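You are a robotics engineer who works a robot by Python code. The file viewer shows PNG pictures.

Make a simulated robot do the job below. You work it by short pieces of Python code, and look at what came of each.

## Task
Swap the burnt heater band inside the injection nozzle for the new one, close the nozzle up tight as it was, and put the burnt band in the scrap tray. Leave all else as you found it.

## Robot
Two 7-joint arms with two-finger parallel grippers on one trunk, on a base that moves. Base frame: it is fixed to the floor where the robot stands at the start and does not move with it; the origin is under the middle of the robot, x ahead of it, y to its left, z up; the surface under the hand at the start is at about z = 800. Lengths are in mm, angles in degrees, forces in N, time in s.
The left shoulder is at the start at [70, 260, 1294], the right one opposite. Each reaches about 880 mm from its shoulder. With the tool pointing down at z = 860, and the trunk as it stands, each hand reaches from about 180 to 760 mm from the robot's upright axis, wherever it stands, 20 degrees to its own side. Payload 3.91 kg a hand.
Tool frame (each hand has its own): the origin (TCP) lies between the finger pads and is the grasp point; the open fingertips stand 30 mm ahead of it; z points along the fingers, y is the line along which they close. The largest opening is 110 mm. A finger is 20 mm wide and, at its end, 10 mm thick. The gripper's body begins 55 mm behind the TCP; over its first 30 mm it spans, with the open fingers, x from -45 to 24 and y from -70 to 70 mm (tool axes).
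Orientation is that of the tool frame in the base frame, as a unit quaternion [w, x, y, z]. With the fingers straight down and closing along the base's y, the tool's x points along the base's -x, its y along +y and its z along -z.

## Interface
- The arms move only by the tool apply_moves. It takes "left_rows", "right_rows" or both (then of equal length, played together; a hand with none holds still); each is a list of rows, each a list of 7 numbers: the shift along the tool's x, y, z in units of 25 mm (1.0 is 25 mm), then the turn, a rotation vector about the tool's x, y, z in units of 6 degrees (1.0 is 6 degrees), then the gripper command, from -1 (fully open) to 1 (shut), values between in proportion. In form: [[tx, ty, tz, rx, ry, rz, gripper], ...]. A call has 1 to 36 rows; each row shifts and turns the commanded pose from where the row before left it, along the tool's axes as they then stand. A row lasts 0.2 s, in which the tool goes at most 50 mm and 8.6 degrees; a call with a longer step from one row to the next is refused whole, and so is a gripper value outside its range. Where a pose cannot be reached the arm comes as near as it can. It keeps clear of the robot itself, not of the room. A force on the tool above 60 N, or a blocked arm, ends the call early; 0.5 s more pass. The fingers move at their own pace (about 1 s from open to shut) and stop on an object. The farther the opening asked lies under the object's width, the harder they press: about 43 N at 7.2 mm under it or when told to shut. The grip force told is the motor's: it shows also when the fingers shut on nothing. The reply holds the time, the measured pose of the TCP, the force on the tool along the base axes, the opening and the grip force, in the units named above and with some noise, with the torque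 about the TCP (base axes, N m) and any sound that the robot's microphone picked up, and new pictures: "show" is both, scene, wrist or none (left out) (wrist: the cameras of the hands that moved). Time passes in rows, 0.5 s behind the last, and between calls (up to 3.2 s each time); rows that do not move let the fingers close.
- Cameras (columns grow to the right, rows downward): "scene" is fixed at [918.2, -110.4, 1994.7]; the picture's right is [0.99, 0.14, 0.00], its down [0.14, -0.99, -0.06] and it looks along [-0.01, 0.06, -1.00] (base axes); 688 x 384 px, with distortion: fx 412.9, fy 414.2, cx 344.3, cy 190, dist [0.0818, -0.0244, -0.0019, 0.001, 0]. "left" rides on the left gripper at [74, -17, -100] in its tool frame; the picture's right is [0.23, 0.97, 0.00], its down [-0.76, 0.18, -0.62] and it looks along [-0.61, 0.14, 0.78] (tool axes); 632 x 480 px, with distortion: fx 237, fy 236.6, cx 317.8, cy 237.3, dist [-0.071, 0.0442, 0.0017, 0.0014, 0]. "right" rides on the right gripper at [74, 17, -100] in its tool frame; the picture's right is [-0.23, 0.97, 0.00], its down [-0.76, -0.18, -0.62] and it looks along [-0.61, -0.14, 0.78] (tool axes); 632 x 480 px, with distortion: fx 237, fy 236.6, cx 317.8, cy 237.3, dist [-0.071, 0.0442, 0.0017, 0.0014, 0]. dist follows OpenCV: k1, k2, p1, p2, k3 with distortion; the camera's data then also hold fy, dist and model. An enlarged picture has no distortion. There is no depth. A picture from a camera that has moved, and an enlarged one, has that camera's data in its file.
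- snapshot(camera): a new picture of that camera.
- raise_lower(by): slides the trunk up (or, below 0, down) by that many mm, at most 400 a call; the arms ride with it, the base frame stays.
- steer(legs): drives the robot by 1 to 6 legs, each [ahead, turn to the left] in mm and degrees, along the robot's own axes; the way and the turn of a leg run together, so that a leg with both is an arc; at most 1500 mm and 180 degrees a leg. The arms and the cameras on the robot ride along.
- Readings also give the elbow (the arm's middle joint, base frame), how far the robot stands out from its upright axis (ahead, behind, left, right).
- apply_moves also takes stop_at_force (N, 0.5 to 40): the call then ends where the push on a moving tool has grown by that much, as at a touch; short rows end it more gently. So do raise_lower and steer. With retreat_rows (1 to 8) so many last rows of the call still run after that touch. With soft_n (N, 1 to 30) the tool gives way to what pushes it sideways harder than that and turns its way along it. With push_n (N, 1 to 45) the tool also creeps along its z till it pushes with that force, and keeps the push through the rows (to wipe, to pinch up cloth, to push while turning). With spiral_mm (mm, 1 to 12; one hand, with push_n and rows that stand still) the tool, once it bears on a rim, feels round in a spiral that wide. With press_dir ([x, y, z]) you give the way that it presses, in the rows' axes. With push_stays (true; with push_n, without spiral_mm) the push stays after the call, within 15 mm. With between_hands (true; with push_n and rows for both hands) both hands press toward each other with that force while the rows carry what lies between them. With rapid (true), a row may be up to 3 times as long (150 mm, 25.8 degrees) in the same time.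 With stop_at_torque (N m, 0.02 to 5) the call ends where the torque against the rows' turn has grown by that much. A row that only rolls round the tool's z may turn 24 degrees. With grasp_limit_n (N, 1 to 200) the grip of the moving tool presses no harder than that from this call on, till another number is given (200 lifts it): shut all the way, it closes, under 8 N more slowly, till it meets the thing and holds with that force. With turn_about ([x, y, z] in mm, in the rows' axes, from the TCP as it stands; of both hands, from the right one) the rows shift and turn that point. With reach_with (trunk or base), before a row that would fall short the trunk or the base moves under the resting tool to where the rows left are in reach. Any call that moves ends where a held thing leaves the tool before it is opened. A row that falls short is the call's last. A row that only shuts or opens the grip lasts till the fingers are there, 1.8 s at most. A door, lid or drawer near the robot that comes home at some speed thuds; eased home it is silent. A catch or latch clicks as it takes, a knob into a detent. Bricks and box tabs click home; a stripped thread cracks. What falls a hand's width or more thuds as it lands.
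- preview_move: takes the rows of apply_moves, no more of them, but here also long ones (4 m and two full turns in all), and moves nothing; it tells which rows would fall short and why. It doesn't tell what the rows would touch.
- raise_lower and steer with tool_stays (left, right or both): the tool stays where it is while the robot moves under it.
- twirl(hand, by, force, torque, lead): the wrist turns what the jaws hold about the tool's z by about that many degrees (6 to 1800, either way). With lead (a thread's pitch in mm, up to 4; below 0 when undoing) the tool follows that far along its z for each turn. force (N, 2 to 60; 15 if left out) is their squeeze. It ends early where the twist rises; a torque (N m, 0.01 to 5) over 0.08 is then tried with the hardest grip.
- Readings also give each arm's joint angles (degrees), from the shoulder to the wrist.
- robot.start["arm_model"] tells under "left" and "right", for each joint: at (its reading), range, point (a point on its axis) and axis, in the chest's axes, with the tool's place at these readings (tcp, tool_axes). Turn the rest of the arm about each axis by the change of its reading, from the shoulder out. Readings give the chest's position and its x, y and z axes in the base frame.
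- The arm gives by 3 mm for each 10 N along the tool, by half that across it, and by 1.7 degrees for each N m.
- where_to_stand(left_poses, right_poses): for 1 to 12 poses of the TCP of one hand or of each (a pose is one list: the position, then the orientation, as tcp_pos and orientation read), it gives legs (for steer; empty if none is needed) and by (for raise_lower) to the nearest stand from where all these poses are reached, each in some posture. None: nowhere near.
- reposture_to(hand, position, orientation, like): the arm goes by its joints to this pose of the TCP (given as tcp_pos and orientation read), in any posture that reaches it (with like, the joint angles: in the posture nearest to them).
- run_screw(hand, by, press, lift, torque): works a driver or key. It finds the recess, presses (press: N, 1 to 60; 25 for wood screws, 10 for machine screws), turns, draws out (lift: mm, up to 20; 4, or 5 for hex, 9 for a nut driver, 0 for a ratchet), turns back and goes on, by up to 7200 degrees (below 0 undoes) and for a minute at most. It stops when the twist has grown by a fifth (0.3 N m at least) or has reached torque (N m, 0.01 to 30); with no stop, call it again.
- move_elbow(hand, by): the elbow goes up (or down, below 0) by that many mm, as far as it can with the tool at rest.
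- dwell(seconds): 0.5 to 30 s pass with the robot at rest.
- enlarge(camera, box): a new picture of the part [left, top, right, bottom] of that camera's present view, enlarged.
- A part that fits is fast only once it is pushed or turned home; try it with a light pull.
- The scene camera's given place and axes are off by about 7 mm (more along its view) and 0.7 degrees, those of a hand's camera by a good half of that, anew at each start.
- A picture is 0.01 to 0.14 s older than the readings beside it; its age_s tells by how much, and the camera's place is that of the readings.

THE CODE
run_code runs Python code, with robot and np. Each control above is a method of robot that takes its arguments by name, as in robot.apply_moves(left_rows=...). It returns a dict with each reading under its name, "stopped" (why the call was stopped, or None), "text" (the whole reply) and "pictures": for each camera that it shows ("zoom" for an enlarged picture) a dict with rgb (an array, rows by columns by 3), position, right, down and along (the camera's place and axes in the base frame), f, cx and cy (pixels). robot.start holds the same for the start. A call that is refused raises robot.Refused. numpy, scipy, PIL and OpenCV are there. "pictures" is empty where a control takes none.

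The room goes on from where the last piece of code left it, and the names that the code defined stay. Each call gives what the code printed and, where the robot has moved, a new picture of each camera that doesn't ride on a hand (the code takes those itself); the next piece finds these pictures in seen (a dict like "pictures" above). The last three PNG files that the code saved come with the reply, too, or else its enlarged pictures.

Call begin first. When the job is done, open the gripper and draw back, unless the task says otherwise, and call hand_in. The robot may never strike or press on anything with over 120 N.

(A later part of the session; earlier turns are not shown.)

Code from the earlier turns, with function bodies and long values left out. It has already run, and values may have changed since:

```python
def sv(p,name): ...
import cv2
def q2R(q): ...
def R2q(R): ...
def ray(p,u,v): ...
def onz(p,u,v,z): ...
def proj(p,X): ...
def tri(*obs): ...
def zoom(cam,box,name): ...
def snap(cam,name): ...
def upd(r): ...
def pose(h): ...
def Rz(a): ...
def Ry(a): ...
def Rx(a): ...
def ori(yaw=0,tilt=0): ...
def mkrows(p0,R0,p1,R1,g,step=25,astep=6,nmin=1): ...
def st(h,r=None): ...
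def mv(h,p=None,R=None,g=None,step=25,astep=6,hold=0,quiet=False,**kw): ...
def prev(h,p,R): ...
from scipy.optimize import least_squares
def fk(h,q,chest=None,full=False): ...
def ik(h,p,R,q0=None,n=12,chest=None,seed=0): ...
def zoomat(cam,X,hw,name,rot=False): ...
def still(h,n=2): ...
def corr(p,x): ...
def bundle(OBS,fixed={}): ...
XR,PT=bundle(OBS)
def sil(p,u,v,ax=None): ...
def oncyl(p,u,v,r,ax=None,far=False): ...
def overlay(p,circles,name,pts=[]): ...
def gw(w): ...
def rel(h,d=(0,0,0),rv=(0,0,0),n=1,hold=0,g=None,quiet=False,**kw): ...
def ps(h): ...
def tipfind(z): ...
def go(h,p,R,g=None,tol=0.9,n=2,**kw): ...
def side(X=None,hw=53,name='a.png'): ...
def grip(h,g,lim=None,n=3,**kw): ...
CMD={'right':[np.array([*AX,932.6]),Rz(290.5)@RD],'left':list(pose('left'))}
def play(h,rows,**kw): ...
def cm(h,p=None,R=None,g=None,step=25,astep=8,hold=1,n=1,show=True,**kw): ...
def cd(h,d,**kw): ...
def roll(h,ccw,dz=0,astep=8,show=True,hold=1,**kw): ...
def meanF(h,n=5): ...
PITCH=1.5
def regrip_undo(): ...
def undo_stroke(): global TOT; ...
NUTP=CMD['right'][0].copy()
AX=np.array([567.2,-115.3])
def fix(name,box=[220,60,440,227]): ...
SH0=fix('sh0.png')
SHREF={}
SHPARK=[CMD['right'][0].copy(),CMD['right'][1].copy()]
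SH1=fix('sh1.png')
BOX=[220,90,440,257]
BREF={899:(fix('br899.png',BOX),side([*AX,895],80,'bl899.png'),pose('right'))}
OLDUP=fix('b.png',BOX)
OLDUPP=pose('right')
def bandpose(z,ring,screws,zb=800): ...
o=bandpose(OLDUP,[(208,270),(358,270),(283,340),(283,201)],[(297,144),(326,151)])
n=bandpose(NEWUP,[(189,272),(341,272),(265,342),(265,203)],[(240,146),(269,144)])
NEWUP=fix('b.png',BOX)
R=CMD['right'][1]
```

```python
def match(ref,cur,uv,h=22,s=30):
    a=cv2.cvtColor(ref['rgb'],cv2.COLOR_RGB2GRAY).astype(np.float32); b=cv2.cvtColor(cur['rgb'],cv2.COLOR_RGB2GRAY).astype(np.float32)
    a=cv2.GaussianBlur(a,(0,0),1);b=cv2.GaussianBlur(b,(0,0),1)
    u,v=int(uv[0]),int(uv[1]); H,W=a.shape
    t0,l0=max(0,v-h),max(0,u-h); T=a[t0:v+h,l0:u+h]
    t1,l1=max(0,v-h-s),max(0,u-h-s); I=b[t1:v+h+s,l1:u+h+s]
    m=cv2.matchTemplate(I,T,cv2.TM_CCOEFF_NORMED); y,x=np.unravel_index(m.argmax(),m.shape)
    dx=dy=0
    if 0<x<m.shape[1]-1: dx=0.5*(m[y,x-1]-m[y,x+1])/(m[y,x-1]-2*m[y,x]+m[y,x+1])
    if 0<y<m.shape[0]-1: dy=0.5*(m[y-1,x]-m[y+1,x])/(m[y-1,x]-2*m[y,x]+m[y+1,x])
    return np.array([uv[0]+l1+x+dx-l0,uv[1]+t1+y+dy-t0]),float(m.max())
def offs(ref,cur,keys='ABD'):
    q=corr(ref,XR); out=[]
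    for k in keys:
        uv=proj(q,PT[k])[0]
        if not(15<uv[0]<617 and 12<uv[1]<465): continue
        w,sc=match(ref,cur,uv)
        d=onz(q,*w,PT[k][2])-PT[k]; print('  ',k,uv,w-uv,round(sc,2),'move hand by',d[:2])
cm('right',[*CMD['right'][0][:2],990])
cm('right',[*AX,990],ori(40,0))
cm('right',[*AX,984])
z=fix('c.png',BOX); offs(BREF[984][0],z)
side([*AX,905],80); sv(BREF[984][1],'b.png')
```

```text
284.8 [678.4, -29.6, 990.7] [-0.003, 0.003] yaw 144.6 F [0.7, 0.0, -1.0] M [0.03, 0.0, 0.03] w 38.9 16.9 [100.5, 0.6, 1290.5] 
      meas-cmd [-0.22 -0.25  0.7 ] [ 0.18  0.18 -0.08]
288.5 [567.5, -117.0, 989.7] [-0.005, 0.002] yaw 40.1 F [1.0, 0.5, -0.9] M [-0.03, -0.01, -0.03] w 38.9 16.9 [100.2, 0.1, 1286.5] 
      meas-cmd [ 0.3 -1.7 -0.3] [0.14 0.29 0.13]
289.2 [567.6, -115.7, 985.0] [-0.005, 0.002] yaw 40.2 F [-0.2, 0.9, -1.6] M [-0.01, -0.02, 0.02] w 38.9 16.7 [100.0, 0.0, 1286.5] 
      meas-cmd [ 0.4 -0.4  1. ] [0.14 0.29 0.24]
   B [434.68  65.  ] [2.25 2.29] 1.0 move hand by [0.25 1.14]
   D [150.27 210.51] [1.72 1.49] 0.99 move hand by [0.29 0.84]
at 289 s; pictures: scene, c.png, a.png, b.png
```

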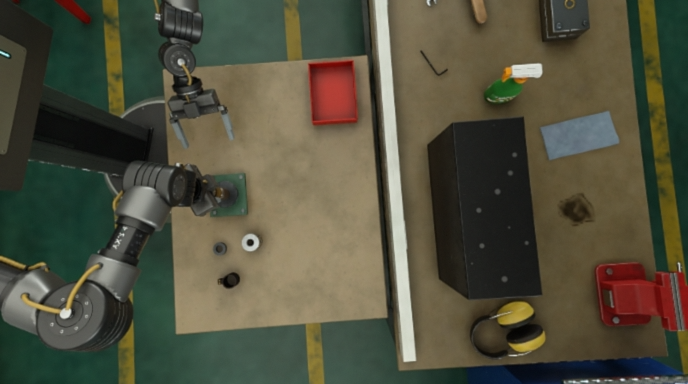

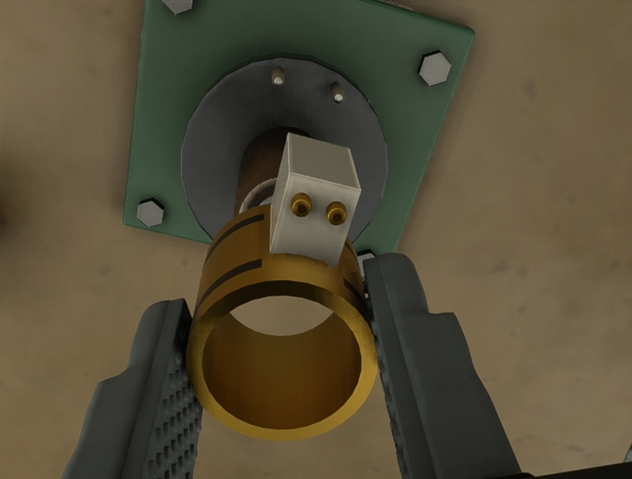

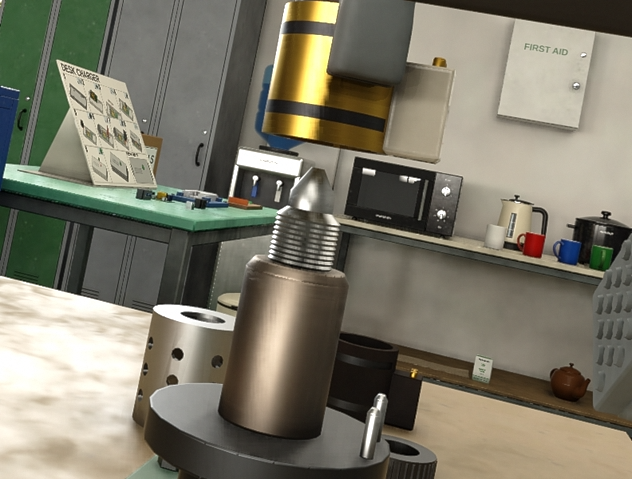

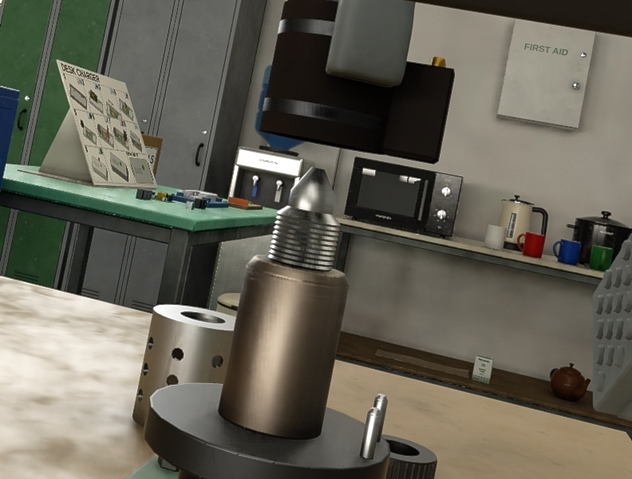

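```python
cm('right',[AX[0]+0.3,AX[1]+0.6,949],step=5,stop_at_force=4)
z=fix('c.png',BOX); offs(BREF[949][0],z)
side([*AX,905],80); sv(BREF[949][1],'b.png')
```

```text
291.3 [567.9, -116.2, 948.1] [-0.005, 0.002] yaw 40.2 F [1.0, 0.4, -0.7] M [0.01, -0.02, -0.02] w 38.9 16.3 [100.2, 0.0, 1286.5] 
      meas-cmd [ 0.4 -1.5 -0.9] [0.14 0.29 0.24]
   B [456.94  87.42] [ 0.34 -2.51] 0.99 move hand by [-0.65 -0.35]
   D [136.63 246.03] [-1.35 -1.86] 1.0 move hand by [-0.5  -0.69]
at 291 s; pictures: scene, c.png, a.png, b.png
```

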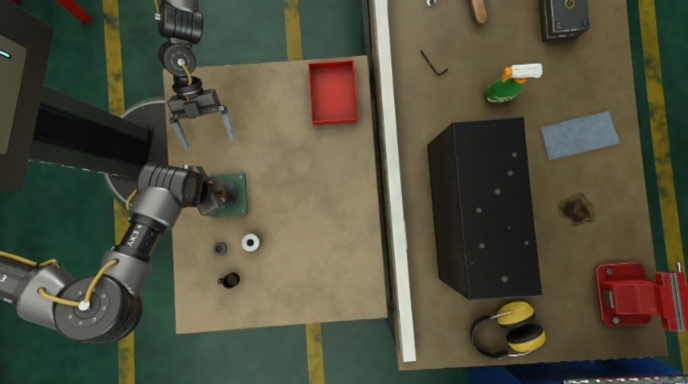

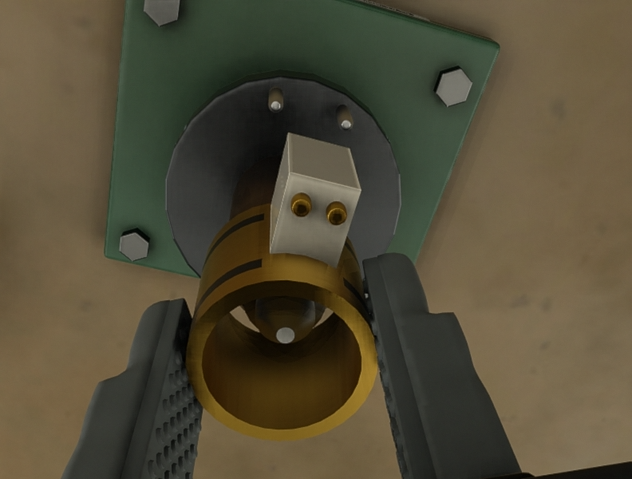

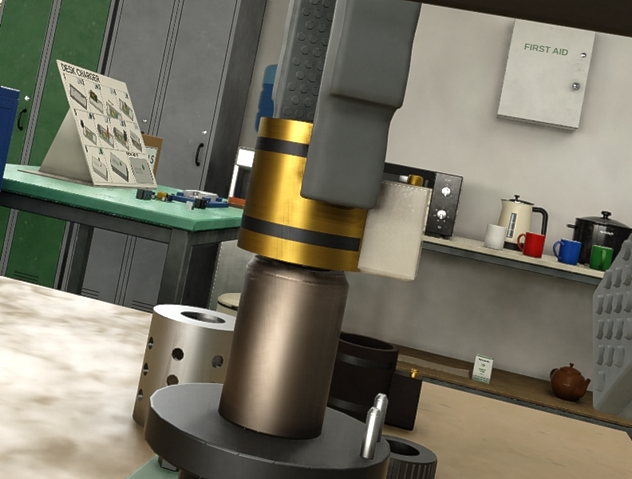

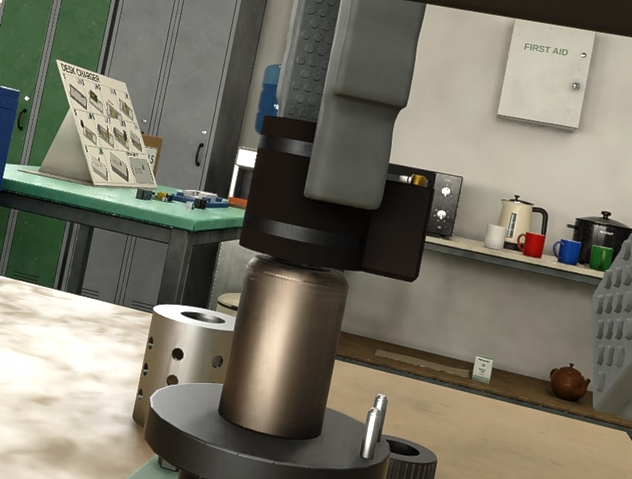

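```python
r=cm('right',[AX[0]+0.1,AX[1]+0.4,919],step=2,stop_at_force=6); print(meanF('right'))
z=fix('c.png',BOX); offs(BREF[919][0],z)
side([*AX,885],70); sv(BREF[919][0],'b.png')
```

```text
294.9 [567.2, -115.4, 919.5] [-0.008, 0.004] yaw 40.1 F [-1.1, 0.0, -0.7] M [0.02, -0.01, -0.02] w 38.9 16.3 [100.0, 0.1, 1286.5] 
      meas-cmd [-0.1 -0.5  0.5] [0.21 0.44 0.13]
[-0.85 -0.07 -1.17]
   A [140.36  23.24] [-0.48 -1.  ] 0.78 move hand by [-0.16 -0.19]
   B [473.38 114.55] [-1.58 -3.09] 0.99 move hand by [-0.47 -0.89]
   D [116.06 286.72] [-2.47 -2.66] 0.99 move hand by [-0.56 -1.04]
at 296 s; pictures: scene, c.png, a.png, b.png
```

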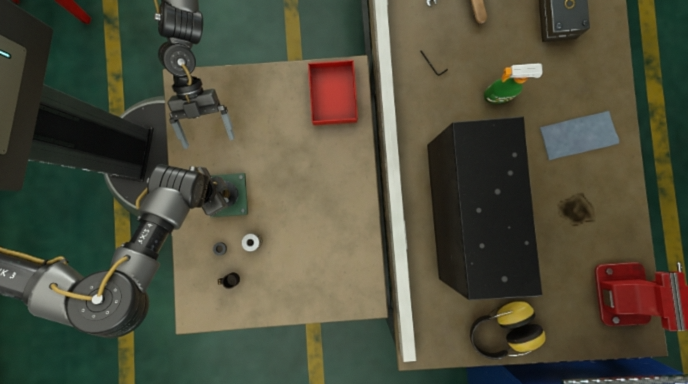

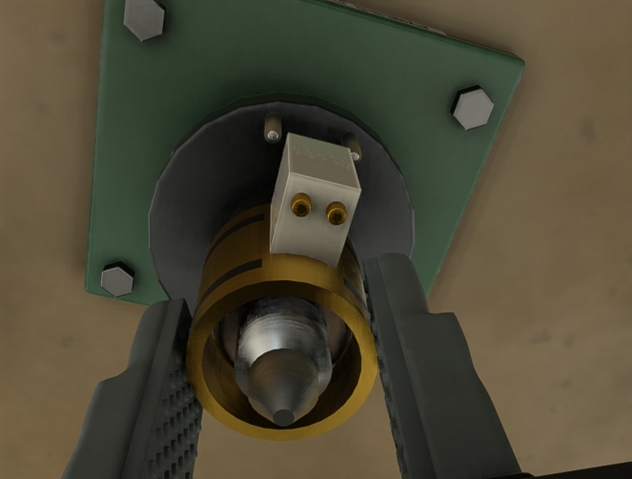

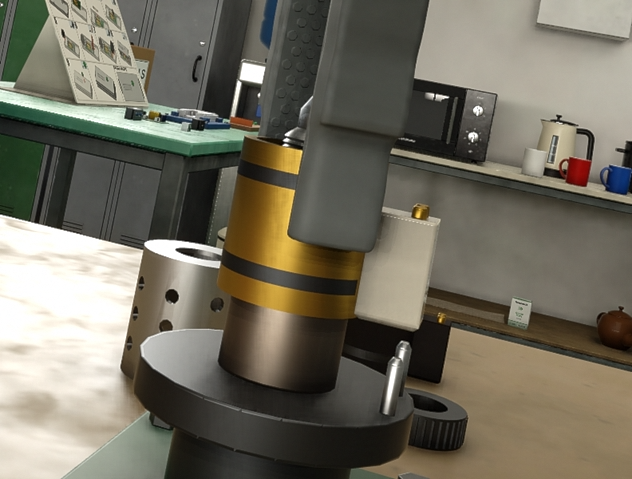

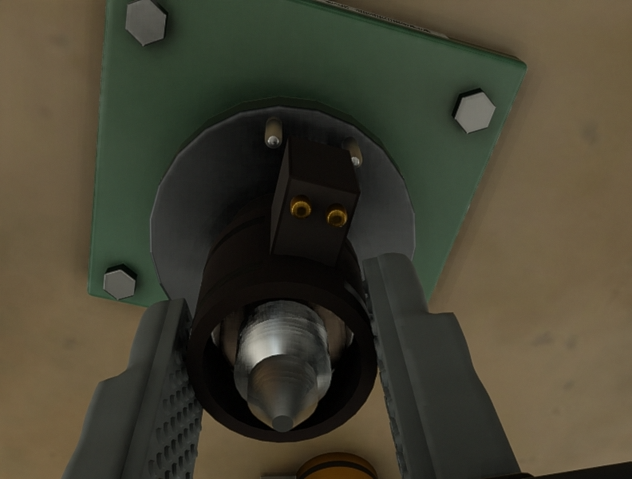

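```python
r=cm('right',[AX[0]-0.2,AX[1]+0.2,894],step=2,stop_at_force=7); print(meanF('right'))
z=fix('c.png',BOX); offs(BREF[899][0],z)
side([*AX,875],60);
```

```text
>> stopped in row 14 (right hand): the force on the tool changed by as much as was asked; the commanded pose now lies on the row's line, as far along as the tool got
299.2 [568.0, -115.8, 898.9] [-0.005, 0.002] yaw 40.1 F [-0.4, -0.4, 0.5] M [0.0, -0.03, -0.02] w 38.9 16.3 [98.7, 0.1, 1286.4] stopped in row 14 (right hand): the force on the tool changed by as much as was asked; the commanded pose now lies on the row's line, as far along as the tool got
      meas-cmd [0. 0. 0.] [0. 0. 0.]
[-0.55  0.08  0.28]
   A [127.63  37.06] [ 1.73 -0.59] 0.98 move hand by [-0.29  0.31]
   B [490.15 135.69] [1.95 0.61] 1.0 move hand by [-0.09  0.55]
   D [104.28 316.08] [0.55 0.7 ] 0.99 move hand by [0.17 0.21]
at 300 s; pictures: scene, c.png, a.png
```

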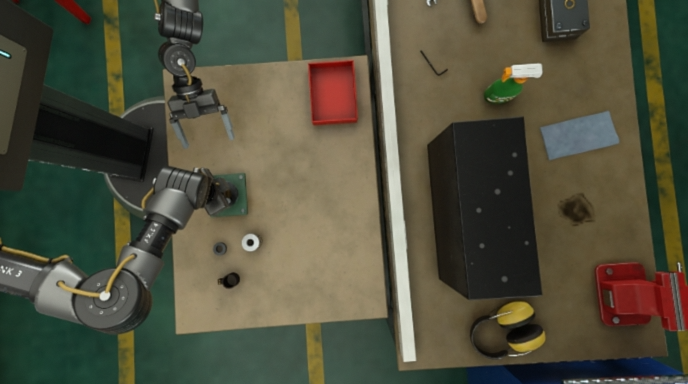

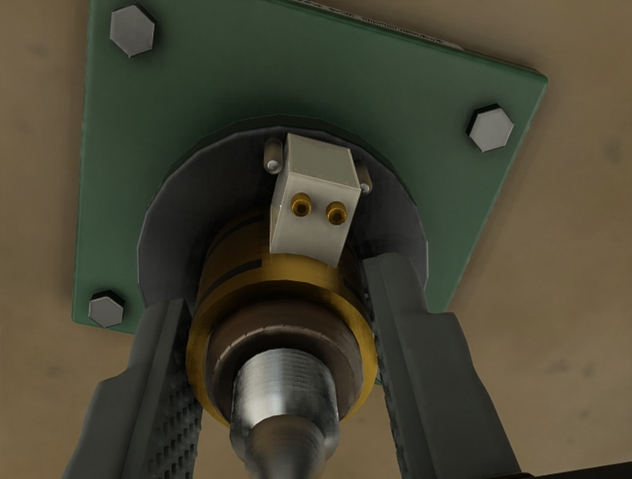

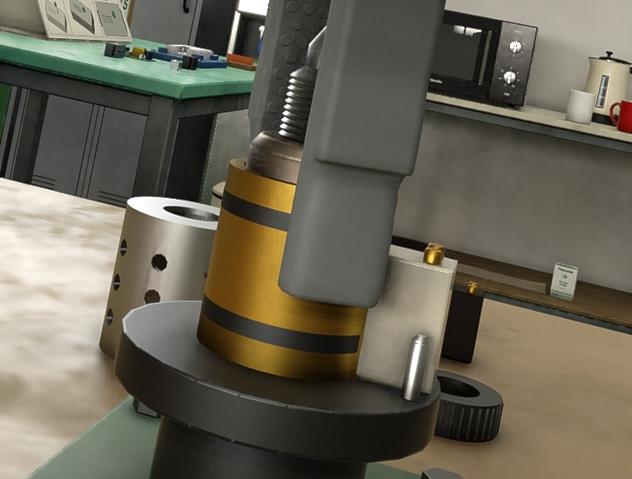

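```python
grip('right',gw(58),n=2)
cm('right',[*AX,980],step=15)
zoomat('right',[*AX,880],70,'b.png'); side([*AX,885],70)
cm('right',[*SHPARK[0][:2],980],ori(40,0),g=gw(66))
cm('right',[*SHPARK[0][:2],860.3],step=12,stop_at_force=5)
z=fix('c.png')
for uv in [(272,300),(335,290),(282,420)]: print(uv,match(SH1,z,uv,h=30))
```

```text
301.1 [568.5, -115.8, 898.6] [-0.005, 0.002] yaw 40.1 F [0.4, -0.2, -0.2] M [0.01, 0.0, -0.02] w 58.0 0.0 [98.9, 0.1, 1286.4] 
302.8 [565.9, -115.3, 979.0] [-0.003, 0.001] yaw 40.1 F [0.0, -0.3, -0.5] M [0.02, -0.03, 0.0] w 58.0 0.0 [99.9, 0.1, 1290.5] 
      meas-cmd [-1.3  0.  -1. ] [-0.07 -0.15 -0.  ]
304.8 [660.0, -233.7, 979.0] [0.001, -0.002] yaw 40.1 F [0.1, 0.6, -0.4] M [0.0, 0.05, 0.01] w 66.0 0.1 [98.7, 1.2, 1284.2] 
      meas-cmd [-1.1  0.8 -1. ] [-0.11 -0.04  0.13]
310.2 [662.0, -234.4, 859.1] [0.003, -0.003] yaw 40.1 F [0.1, -0.1, 0.5] M [0.01, -0.02, 0.0] w 66.0 0.0 [98.6, 0.2, 1279.6] 
      meas-cmd [ 0.9  0.1 -1.2] [-0.18 -0.19  0.13]
(272, 300) (array([271.81, 299.45]), 0.997422993183136)
(335, 290) (array([334.75, 289.49]), 0.9961408972740173)
(282, 420) (array([281.52, 419.47]), 0.9938532710075378)
at 310 s; pictures: scene, b.png, a.png, c.png
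```

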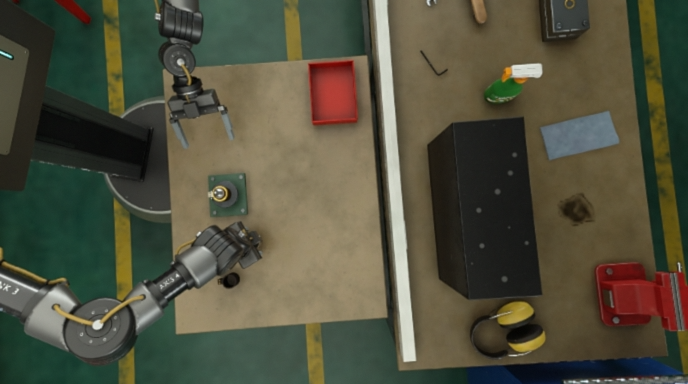

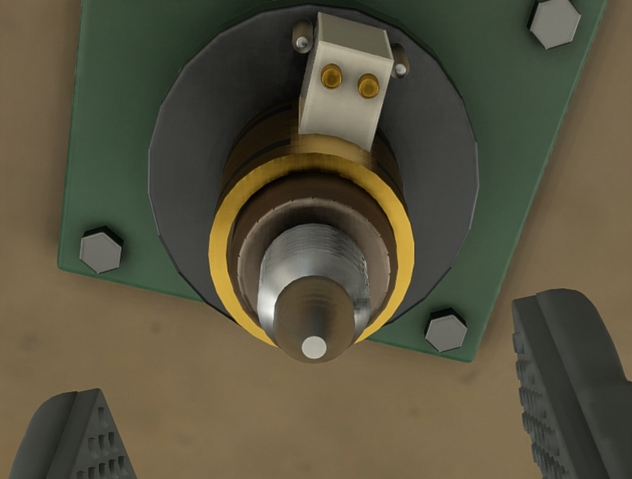

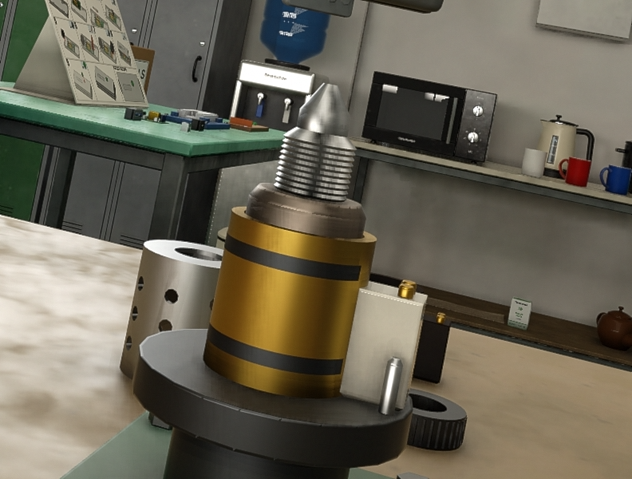

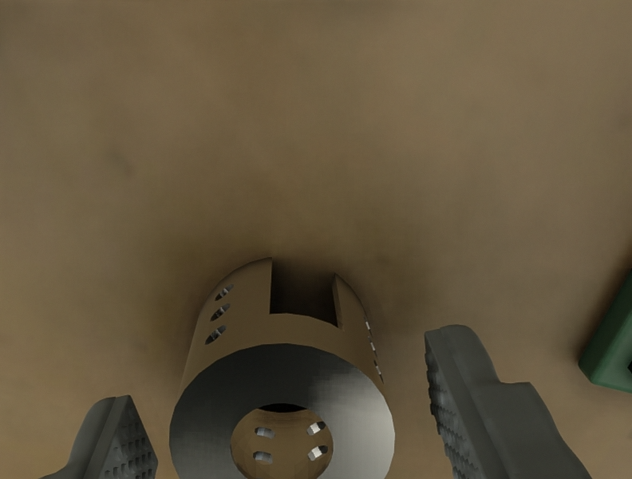

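```python
grip('right',1,20,n=2)
cd('right',[0,0,20],step=6,show=False)
cm('right',[*CMD['right'][0][:2],1000])
cm('right',[*AX,1000])
cm('right',[*AX,997])
z=fix('c.png'); offs(SHREF[997][0],z)
for uv in [(282,440),(215,320)]: print(uv,match(SHREF[997][0],z,uv,h=20))
r=cm('right',[*AX,962],step=5,stop_at_force=4)
z=fix('c.png'); offs(SHREF[962][0],z)
side([*AX,905],80); sv(SHREF[962][1],'b.png')
```

```text
312.2 [661.1, -234.4, 859.1] [0.001, -0.002] yaw 40.1 F [0.4, -0.4, -0.1] M [-0.01, 0.01, -0.01] w 46.2 21.3 [98.9, 0.2, 1279.6] 
315.0 [660.3, -233.5, 999.8] [0.001, -0.002] yaw 40.1 F [0.6, 0.3, -2.5] M [0.01, 0.06, 0.02] w 46.2 21.8 [99.8, 0.7, 1283.0] 
      meas-cmd [-0.8  1.  -0.2] [-0.11 -0.04  0.13]
317.0 [567.8, -115.5, 999.3] [0.001, 0.003] yaw 40.1 F [0.3, -0.7, -1.0] M [-0.02, 0.01, -0.01] w 46.2 21.0 [99.4, 0.1, 1293.4] 
      meas-cmd [ 0.6 -0.2 -0.7] [ 0.15 -0.07  0.13]
317.7 [566.8, -116.4, 994.4] [0.001, 0.003] yaw 40.1 F [0.9, 0.7, -1.1] M [-0.05, 0.0, 0.02] w 46.2 21.7 [99.2, 0.1, 1293.5] 
      meas-cmd [-0.4 -1.1 -2.6] [ 0.15 -0.07  0.13]
   A [187.53  76.75] [-5.79 -3.22] 0.99 move hand by [ 0.03 -2.21]
   B [433.76 146.38] [-3.53 -1.71] 0.99 move hand by [ 0.12 -1.52]
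   D [161.26 287.1 ] [-5.39 -1.21] 0.99 move hand by [ 0.56 -2.26]
(282, 440) (array([281.5 , 440.78]), 0.9920297265052795)
(215, 320) (array([214.67, 320.19]), 0.9717724323272705)
319.5 [565.7, -114.3, 960.0] [0.001, 0.003] yaw 40.1 F [0.6, 0.2, -1.4] M [-0.02, 0.0, 0.02] w 46.2 20.7 [99.3, 0.3, 1293.5] 
      meas-cmd [-1.5  1.  -2. ] [ 0.15 -0.07  0.13]
   A [170.11  83.71] [-7.15  1.82] 0.99 move hand by [ 1.5  -1.87]
   B [448.18 162.23] [-5.71  2.88] 1.0 move hand by [ 1.6  -1.21]
   D [143.88 315.53] [-6.61  1.99] 0.99 move hand by [ 1.95 -2.05]
at 320 s; pictures: scene, c.png, a.png, b.png
```

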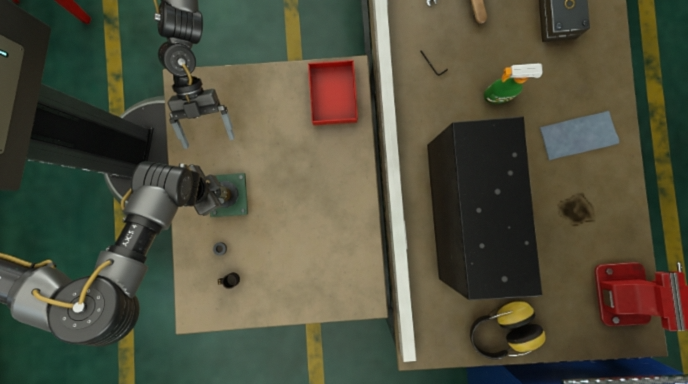

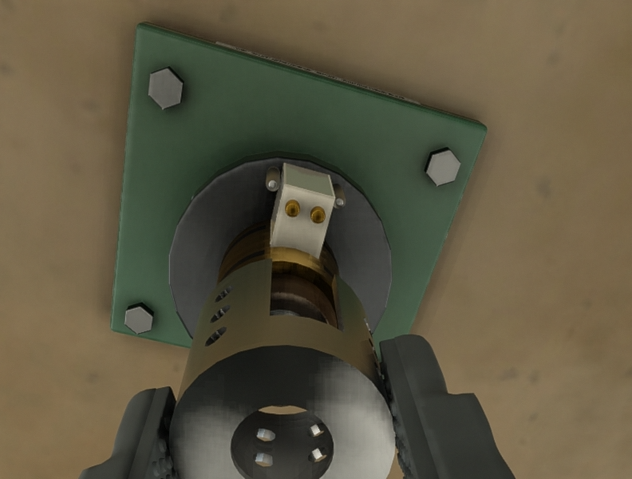

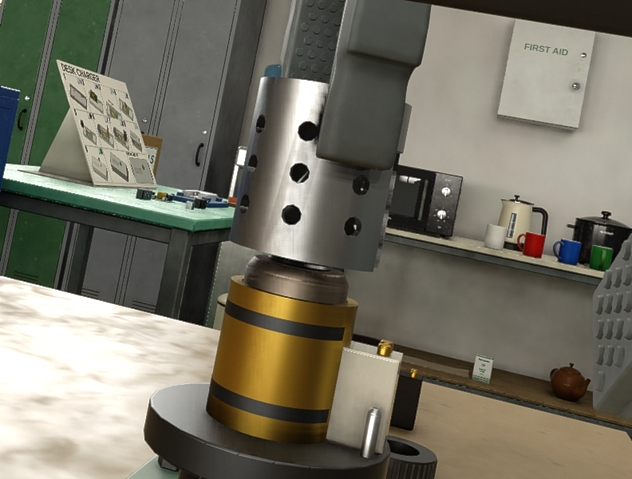

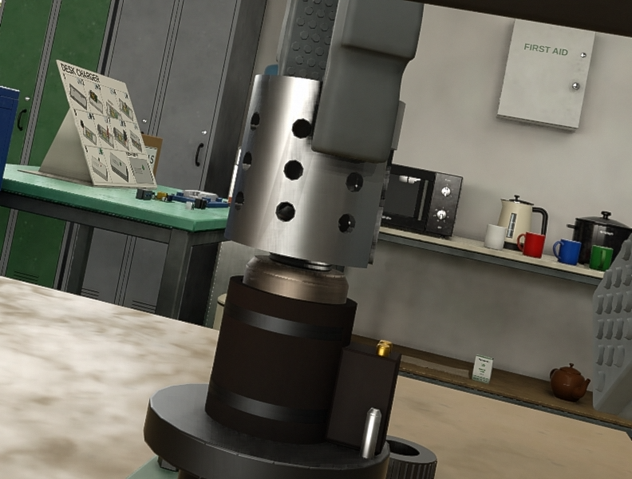

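```python
cd('right',[1.5,-1.0,0])
z=fix('c.png'); offs(SHREF[962][0],z)
r=cm('right',[*CMD['right'][0][:2],943],step=2,stop_at_force=4)
z=fix('c.png'); offs(SHREF[942][0],z)
side([*AX,905],80); sv(SHREF[942][0],'b.png')
```

```text
320.1 [568.0, -116.8, 960.3] [0.001, 0.003] yaw 40.1 F [0.9, -0.9, -1.8] M [0.03, 0.01, -0.02] w 46.2 21.2 [99.3, 0.2, 1293.5] 
      meas-cmd [-0.7 -0.5 -1.7] [ 0.15 -0.07  0.13]
   A [170.11  83.71] [-2.29 -2.19] 0.99 move hand by [-0.2  -0.87]
   B [448.18 162.23] [-0.56 -0.72] 0.99 move hand by [-0.08 -0.3 ]
   D [143.88 315.53] [-2.85 -0.74] 0.99 move hand by [ 0.23 -1.11]
322.7 [568.1, -115.7, 940.4] [0.001, 0.003] yaw 40.1 F [0.2, 0.6, -0.9] M [-0.01, 0.01, 0.01] w 46.2 21.2 [99.3, 0.3, 1293.5] 
      meas-cmd [-0.6  0.6 -2.6] [ 0.15 -0.07  0.13]
   A [161.94  97.27] [-0.72 -4.74] 0.99 move hand by [-1.03 -0.61]
   B [461.76 180.59] [ 0.8  -3.03] 1.0 move hand by [-0.83 -0.31]
   D [135.76 341.59] [-1.19 -2.89] 1.0 move hand by [-0.88 -0.77]
at 323 s; pictures: scene, c.png, a.png, b.png
```

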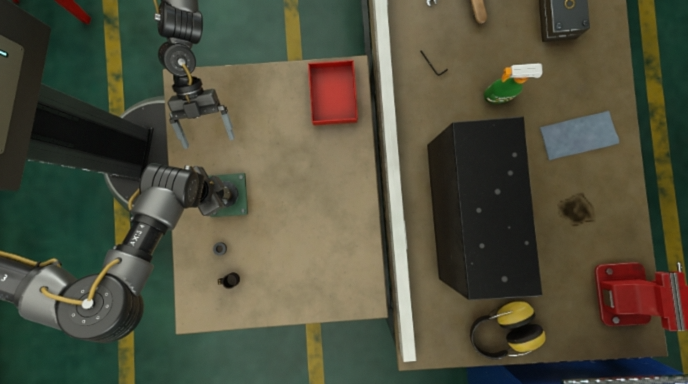

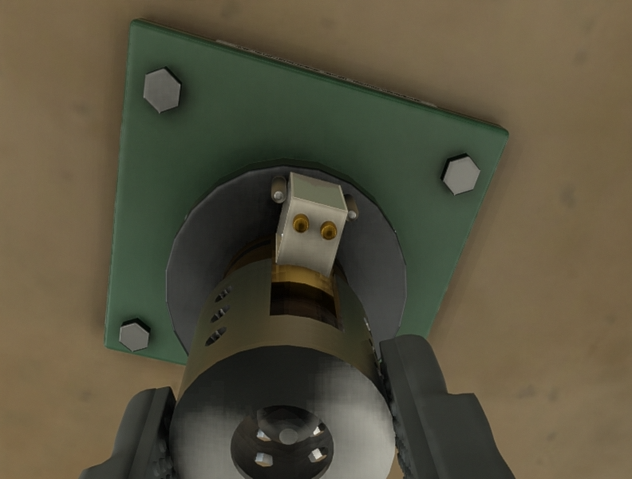

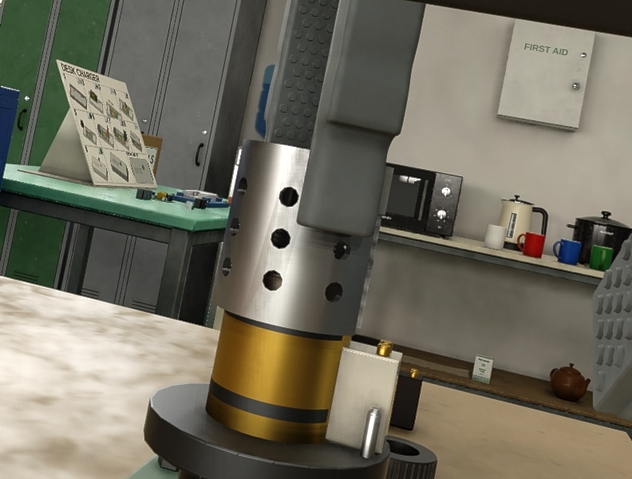

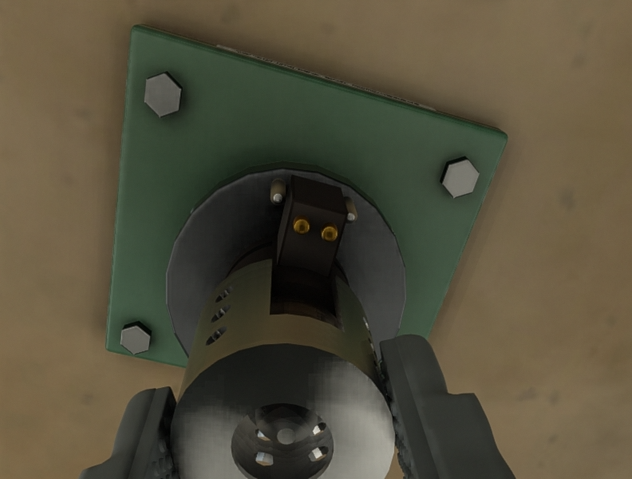

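```python
r=cm('right',[CMD['right'][0][0]-0.3,CMD['right'][0][1],905],step=2,stop_at_force=7); print(meanF('right'))
z=fix('c.png'); offs(SH0,z)
side([*AX,885],70);
```

```text
>> stopped in row 20 (right hand): the force on the tool changed by as much as was asked; the commanded pose now lies on the row's line, as far along as the tool got
327.2 [567.3, -116.5, 909.5] [0.001, 0.003] yaw 40.2 F [0.4, -0.6, -0.2] M [-0.03, -0.07, 0.0] w 46.2 21.6 [99.3, -0.2, 1293.5] stopped in row 20 (right hand): the force on the tool changed by as much as was asked; the commanded pose now lies on the row's line, as far along as the tool got
      meas-cmd [0. 0. 0.] [0. 0. 0.]
[ 0.15 -0.29  0.89]
   A [141.97 109.84] [-0.24 -6.  ] 0.99 move hand by [-1.21 -0.49]
   B [486.16 204.05] [ 3.04 -3.72] 1.0 move hand by [-1.13  0.15]
   D [117.2  380.66] [-0.85 -2.86] 1.0 move hand by [-0.86 -0.57]
at 328 s; pictures: scene, c.png, a.png
```

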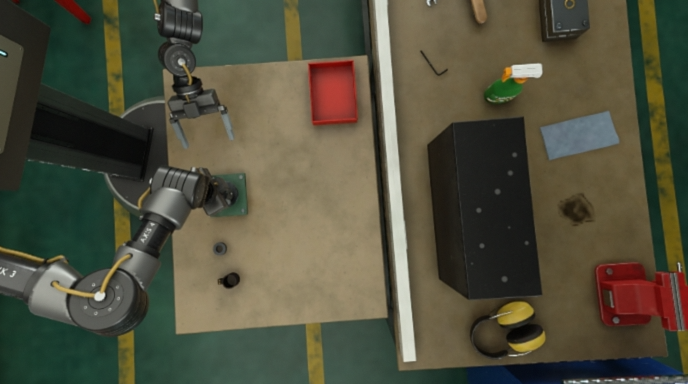

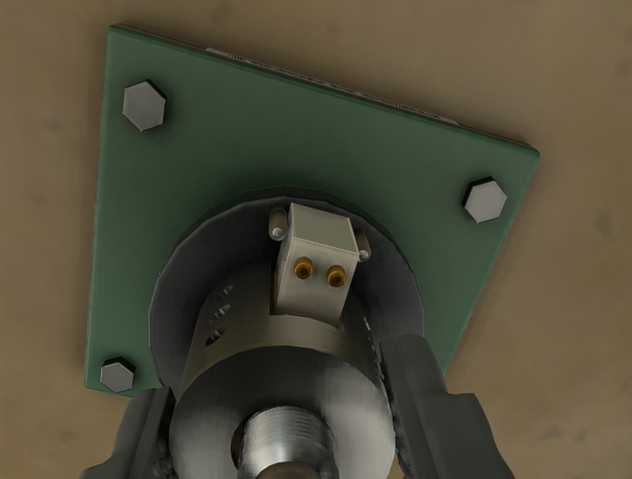

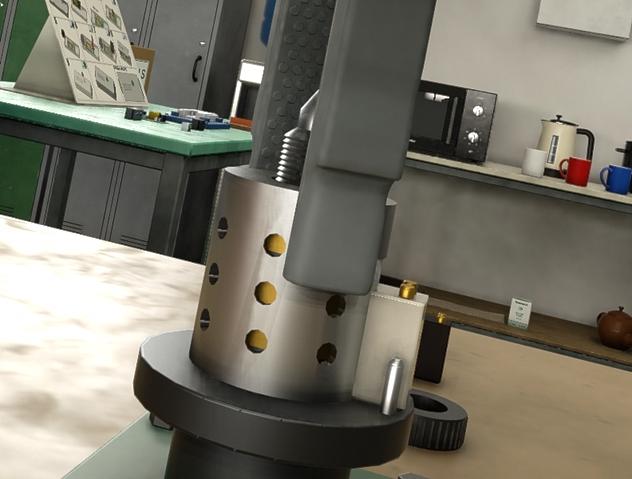

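```python
grip('right',gw(66),n=2)
cm('right',[*AX,980],step=15)
side([*AX,885],70)
cm('right',[*NUTP[:2],980],ori(120,0),g=gw(56))
cm('right',None,ori(220,0))
cm('right',None,ori(320,0))
cm('right',[*NUTP[:2],870])
zN2=zoomat('right',[*NUTP[:2],810],80,'b.png')
cm('right',[*NUTP[:2],832],step=6,stop_at_force=4)
NB=[250,110,410,230]
z=fix('c.png',NB)
```

```text
329.3 [567.5, -116.4, 909.3] [0.001, 0.003] yaw 40.2 F [0.2, 0.3, -0.2] M [-0.01, -0.01, 0.0] w 66.4 0.1 [99.5, -0.2, 1293.6] 
330.9 [568.8, -114.7, 979.6] [0.001, 0.003] yaw 40.1 F [0.3, -0.2, -0.3] M [-0.02, -0.01, -0.01] w 66.4 0.0 [99.7, -0.3, 1293.5] 
      meas-cmd [ 1.6  0.6 -0.4] [ 0.    0.   -0.11]
333.3 [570.6, -269.3, 980.9] [0.002, -0.004] yaw 120.1 F [-0.3, -1.1, -0.3] M [-0.01, -0.01, -0.04] w 56.2 0.1 [99.4, 0.2, 1300.8] 
      meas-cmd [ 1.1 -0.1  0.9] [-0.21 -0.14  0.1 ]
336.4 [570.2, -269.1, 980.9] [0.004, -0.001] yaw -140.0 F [0.1, -0.8, -0.4] M [0.01, -0.04, 0.01] w 56.2 0.1 [98.9, -0.0, 1303.8] 
      meas-cmd [0.7 0.1 0.9] [-0.03 -0.25 -0.01]
339.3 [570.1, -268.2, 979.8] [0.004, 0.0] yaw -40.4 F [0.4, 0.4, -0.3] M [0.01, 0.0, -0.03] w 56.2 0.2 [98.4, 0.1, 1308.5] 
      meas-cmd [ 0.6  1.  -0.2] [ 0.03 -0.25 -0.39]
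340.9 [570.3, -269.5, 868.6] [0.003, 0.001] yaw -40.3 F [-0.1, 0.7, 0.7] M [0.01, 0.0, -0.02] w 56.2 0.0 [98.1, 0.2, 1308.5] 
      meas-cmd [ 0.8 -0.3 -1.4] [ 0.07 -0.15 -0.35]
342.8 [570.8, -269.9, 831.7] [0.003, 0.001] yaw -40.3 F [0.4, -0.7, 0.1] M [-0.04, -0.02, 0.03] w 56.2 0.0 [98.5, 0.1, 1308.5] 
      meas-cmd [ 1.3 -0.7 -0.3] [ 0.07 -0.15 -0.35]
at 343 s; pictures: scene, a.png, b.png, c.png
```

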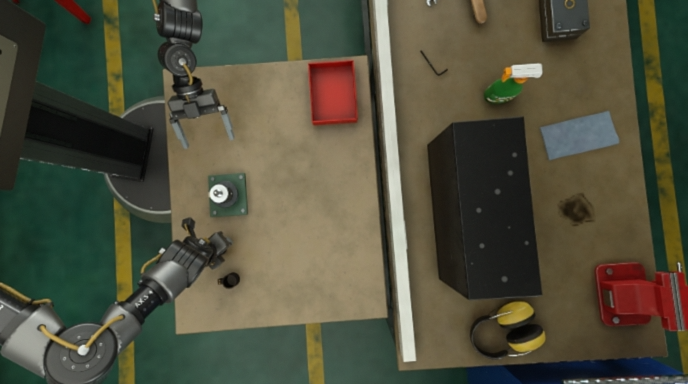

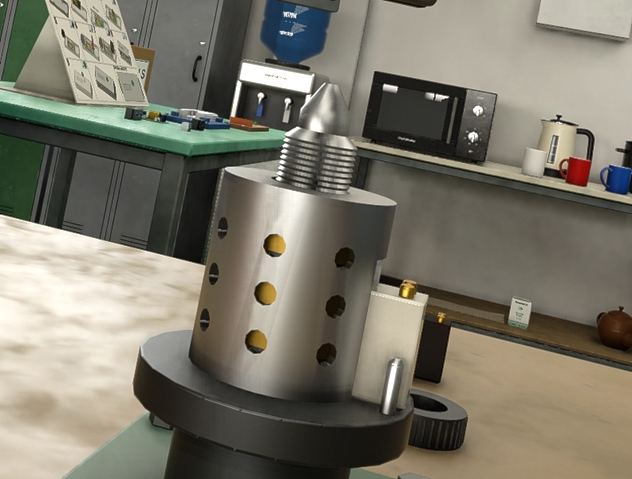

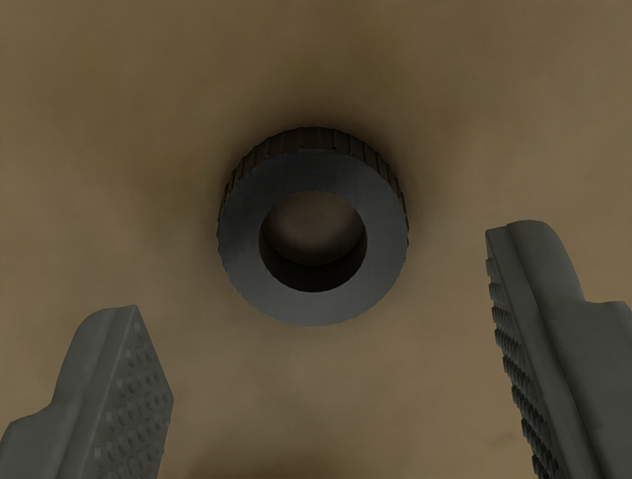

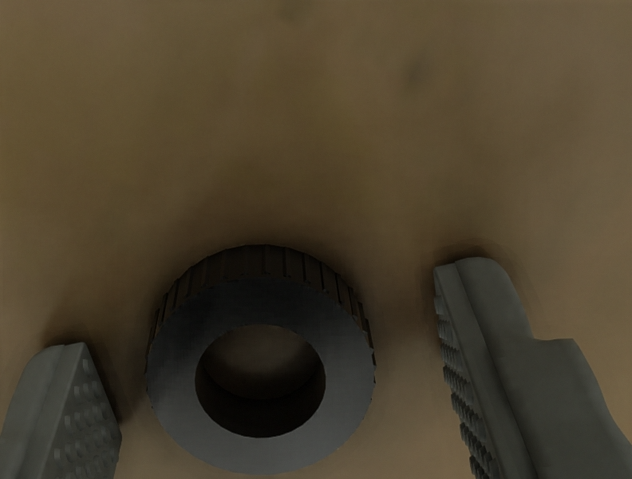

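```python
cd('right',-CMD['right'][1][:,1]*1.0,show=False)
grip('right',1,25,n=2)
cd('right',[0,0,20],step=6,show=False)
z=fix('b.png',NB)
cm('right',[*CMD['right'][0][:2],985])
cm('right',[*AX,985],ori(320,0))
cm('right',[*AX,955],step=5,stop_at_force=4)
side([*AX,915],53); z=fix('c.png',[250,130,410,250])
```

```text
344.9 [568.8, -270.0, 832.6] [0.003, 0.003] yaw -40.5 F [-0.7, 0.8, -0.3] M [0.02, -0.02, -0.06] w 34.8 23.4 [98.3, 0.1, 1308.5] 
347.9 [568.8, -270.7, 985.4] [0.002, -0.001] yaw -40.5 F [1.3, 0.1, -1.3] M [0.0, 0.0, 0.02] w 34.8 23.9 [98.7, -0.1, 1308.5] 
      meas-cmd [-0.06 -0.73  0.4 ] [-0.04 -0.11 -0.5 ]
349.9 [568.9, -115.6, 986.5] [0.004, -0.001] yaw -40.5 F [0.2, -0.1, -1.5] M [0.0, 0.03, -0.04] w 34.8 23.3 [99.3, -1.4, 1307.7] 
      meas-cmd [ 1.7 -0.3  1.5] [-0.08 -0.22 -0.5 ]
351.6 [568.8, -116.9, 954.2] [0.004, -0.001] yaw -40.5 F [0.5, -0.2, 0.3] M [0.01, -0.01, 0.0] w 34.8 23.6 [99.9, -0.8, 1307.4] 
      meas-cmd [ 1.6 -1.6 -0.8] [-0.08 -0.22 -0.5 ]
at 352 s; pictures: scene, b.png, a.png, c.png
```

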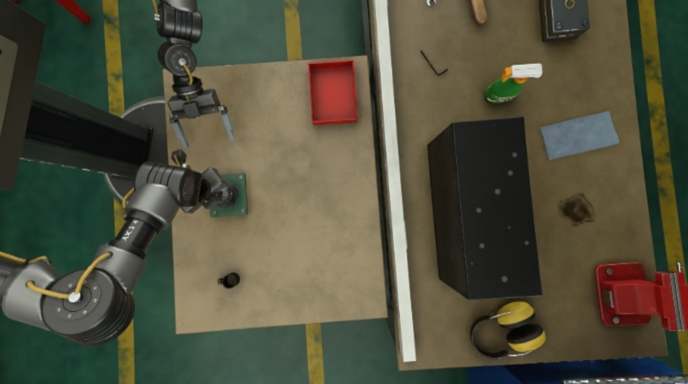

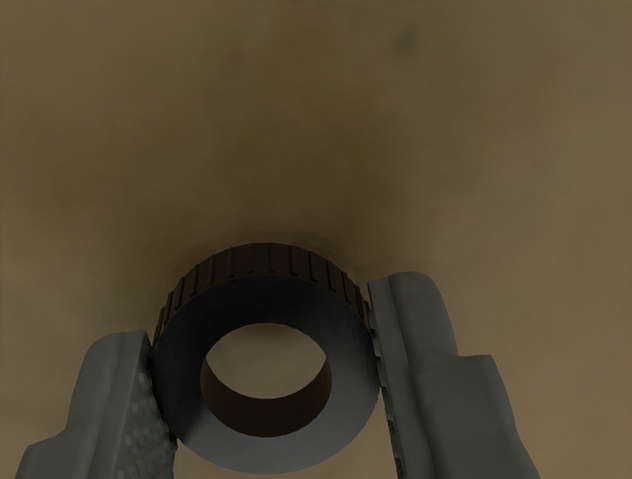

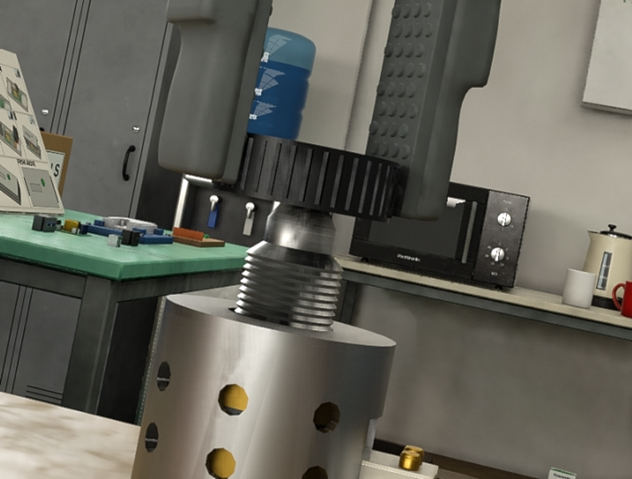

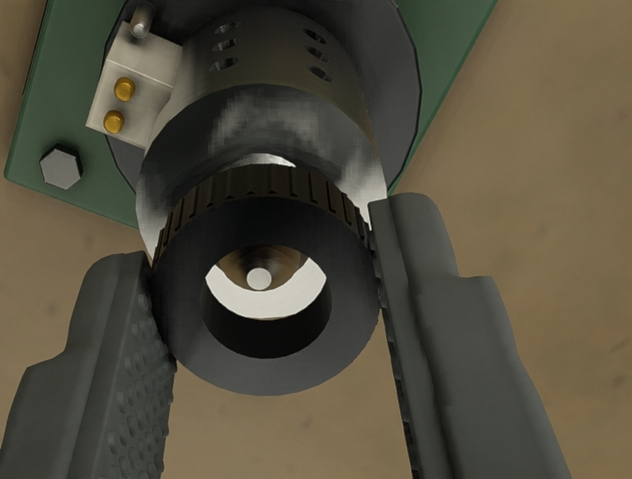

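```python
cd('right',[-1.2,-0.4,-3],show=False)
z=fix('b.png',[250,130,410,250])
r=cm('right',[*CMD['right'][0][:2],933],step=1.5,stop_at_force=4); print(meanF('right'))
side([*AX,915],53); z=fix('c.png',[250,130,410,250])
```

```text
>> stopped in row 11 (right hand): the force on the tool changed by as much as was asked; the commanded pose now lies on the row's line, as far along as the tool got
355.0 [567.7, -115.2, 938.5] [0.002, -0.001] yaw -40.5 F [-0.3, -0.7, 0.2] M [0.0, 0.01, 0.0] w 34.7 23.0 [99.6, -0.8, 1307.3] stopped in row 11 (right hand): the force on the tool changed by as much as was asked; the commanded pose now lies on the row's line, as far along as the tool got
      meas-cmd [0. 0. 0.] [0. 0. 0.]
[-0.25 -0.45  0.68]
at 356 s; pictures: scene, b.png, a.png, c.png
```

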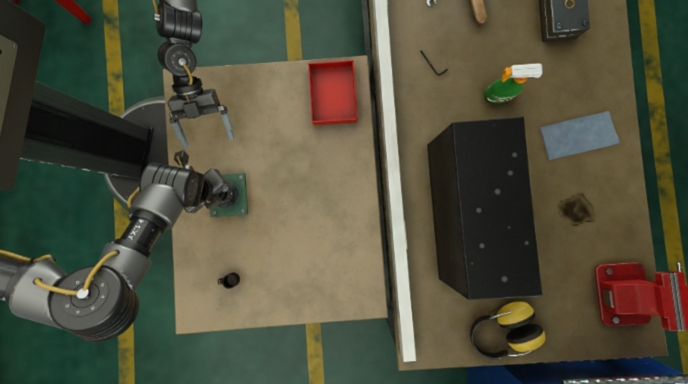

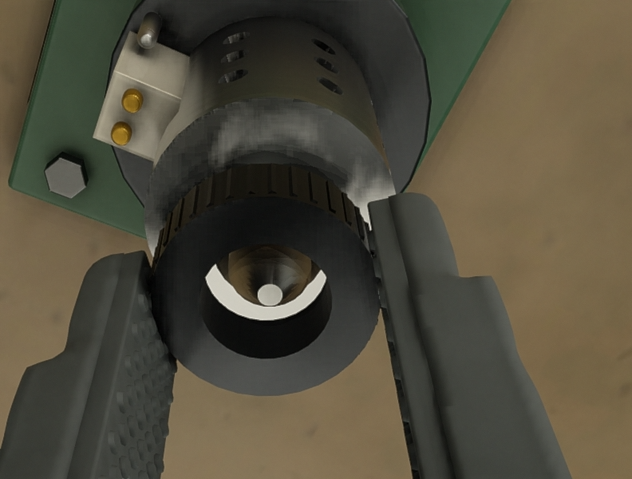

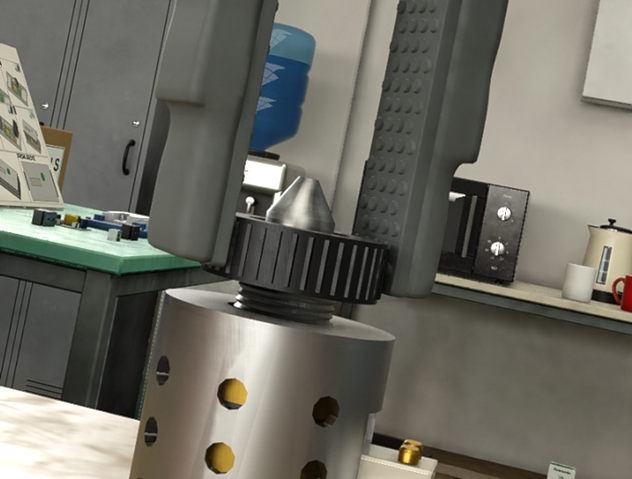

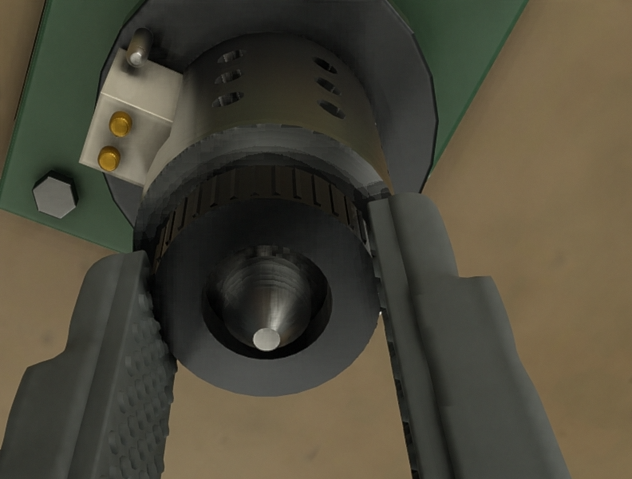

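```python
IN=0
def tighten_stroke(total,step=30,tq=0.12,fz=2.0):
    global IN
    done=0
    while done<total-0.1:
        F=meanF('right',3)
        if F[2]<fz: cd('right',[0,0,-1.0],show=False,hold=0)
        elif F[2]>8: cd('right',[0,0,0.8],show=False,hold=0)
        d=min(step,total-done)
        r=roll('right',-d,dz=-d/360*PITCH,show=False,hold=2,astep=6); IN+=d; done+=d
        print(IN,r.get('right_mean force',r['right_force']),r['right_moment'],r['right_tcp_pos'],r['right_gripper_width'])
        if r['stopped'] or r['right_moment'][2]>tq: return True
    return False
cd('right',[0,0,-1.0],show=False)
print(tighten_stroke(300))
side([*AX,915],53); z=fix('c.png',[250,130,410,250])
```

```text
30 [0.18, -2.15, 2.9] [-0.03, -0.03, 0.04] [567.4, -115.3, 938.4] 34.7
60 [-0.92, -0.57, 2.91] [0.04, 0.03, 0.09] [566.7, -115.9, 938.3] 34.7
90 [-2.39, -0.95, 2.73] [-0.05, 0.04, 0.04] [566.4, -115.7, 938.2] 34.7
120 [-3.22, -0.51, 3.6] [0.03, 0.01, 0.04] [566.4, -115.5, 937.9] 34.7
150 [-3.08, -1.02, 2.56] [0.03, 0.04, 0.01] [566.4, -114.7, 937.5] 34.6
180 [-3.33, 1.71, 0.12] [-0.08, 0.21, 0.02] [566.4, -114.4, 937.4] 34.6
210 [-4.26, 1.5, 2.46] [-0.01, 0.05, 0.03] [566.8, -114.3, 937.2] 34.6
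240 [-1.14, 1.92, 2.91] [0.01, -0.01, -0.02] [566.1, -115.3, 936.8] 34.6
270 [-1.18, 1.61, 3.49] [0.04, 0.01, 0.03] [566.4, -115.4, 936.6] 34.6
300 [-1.05, 0.54, 3.54] [0.0, 0.01, 0.03] [566.5, -115.6, 936.5] 34.6
False
at 379 s; pictures: scene, a.png, c.png
```

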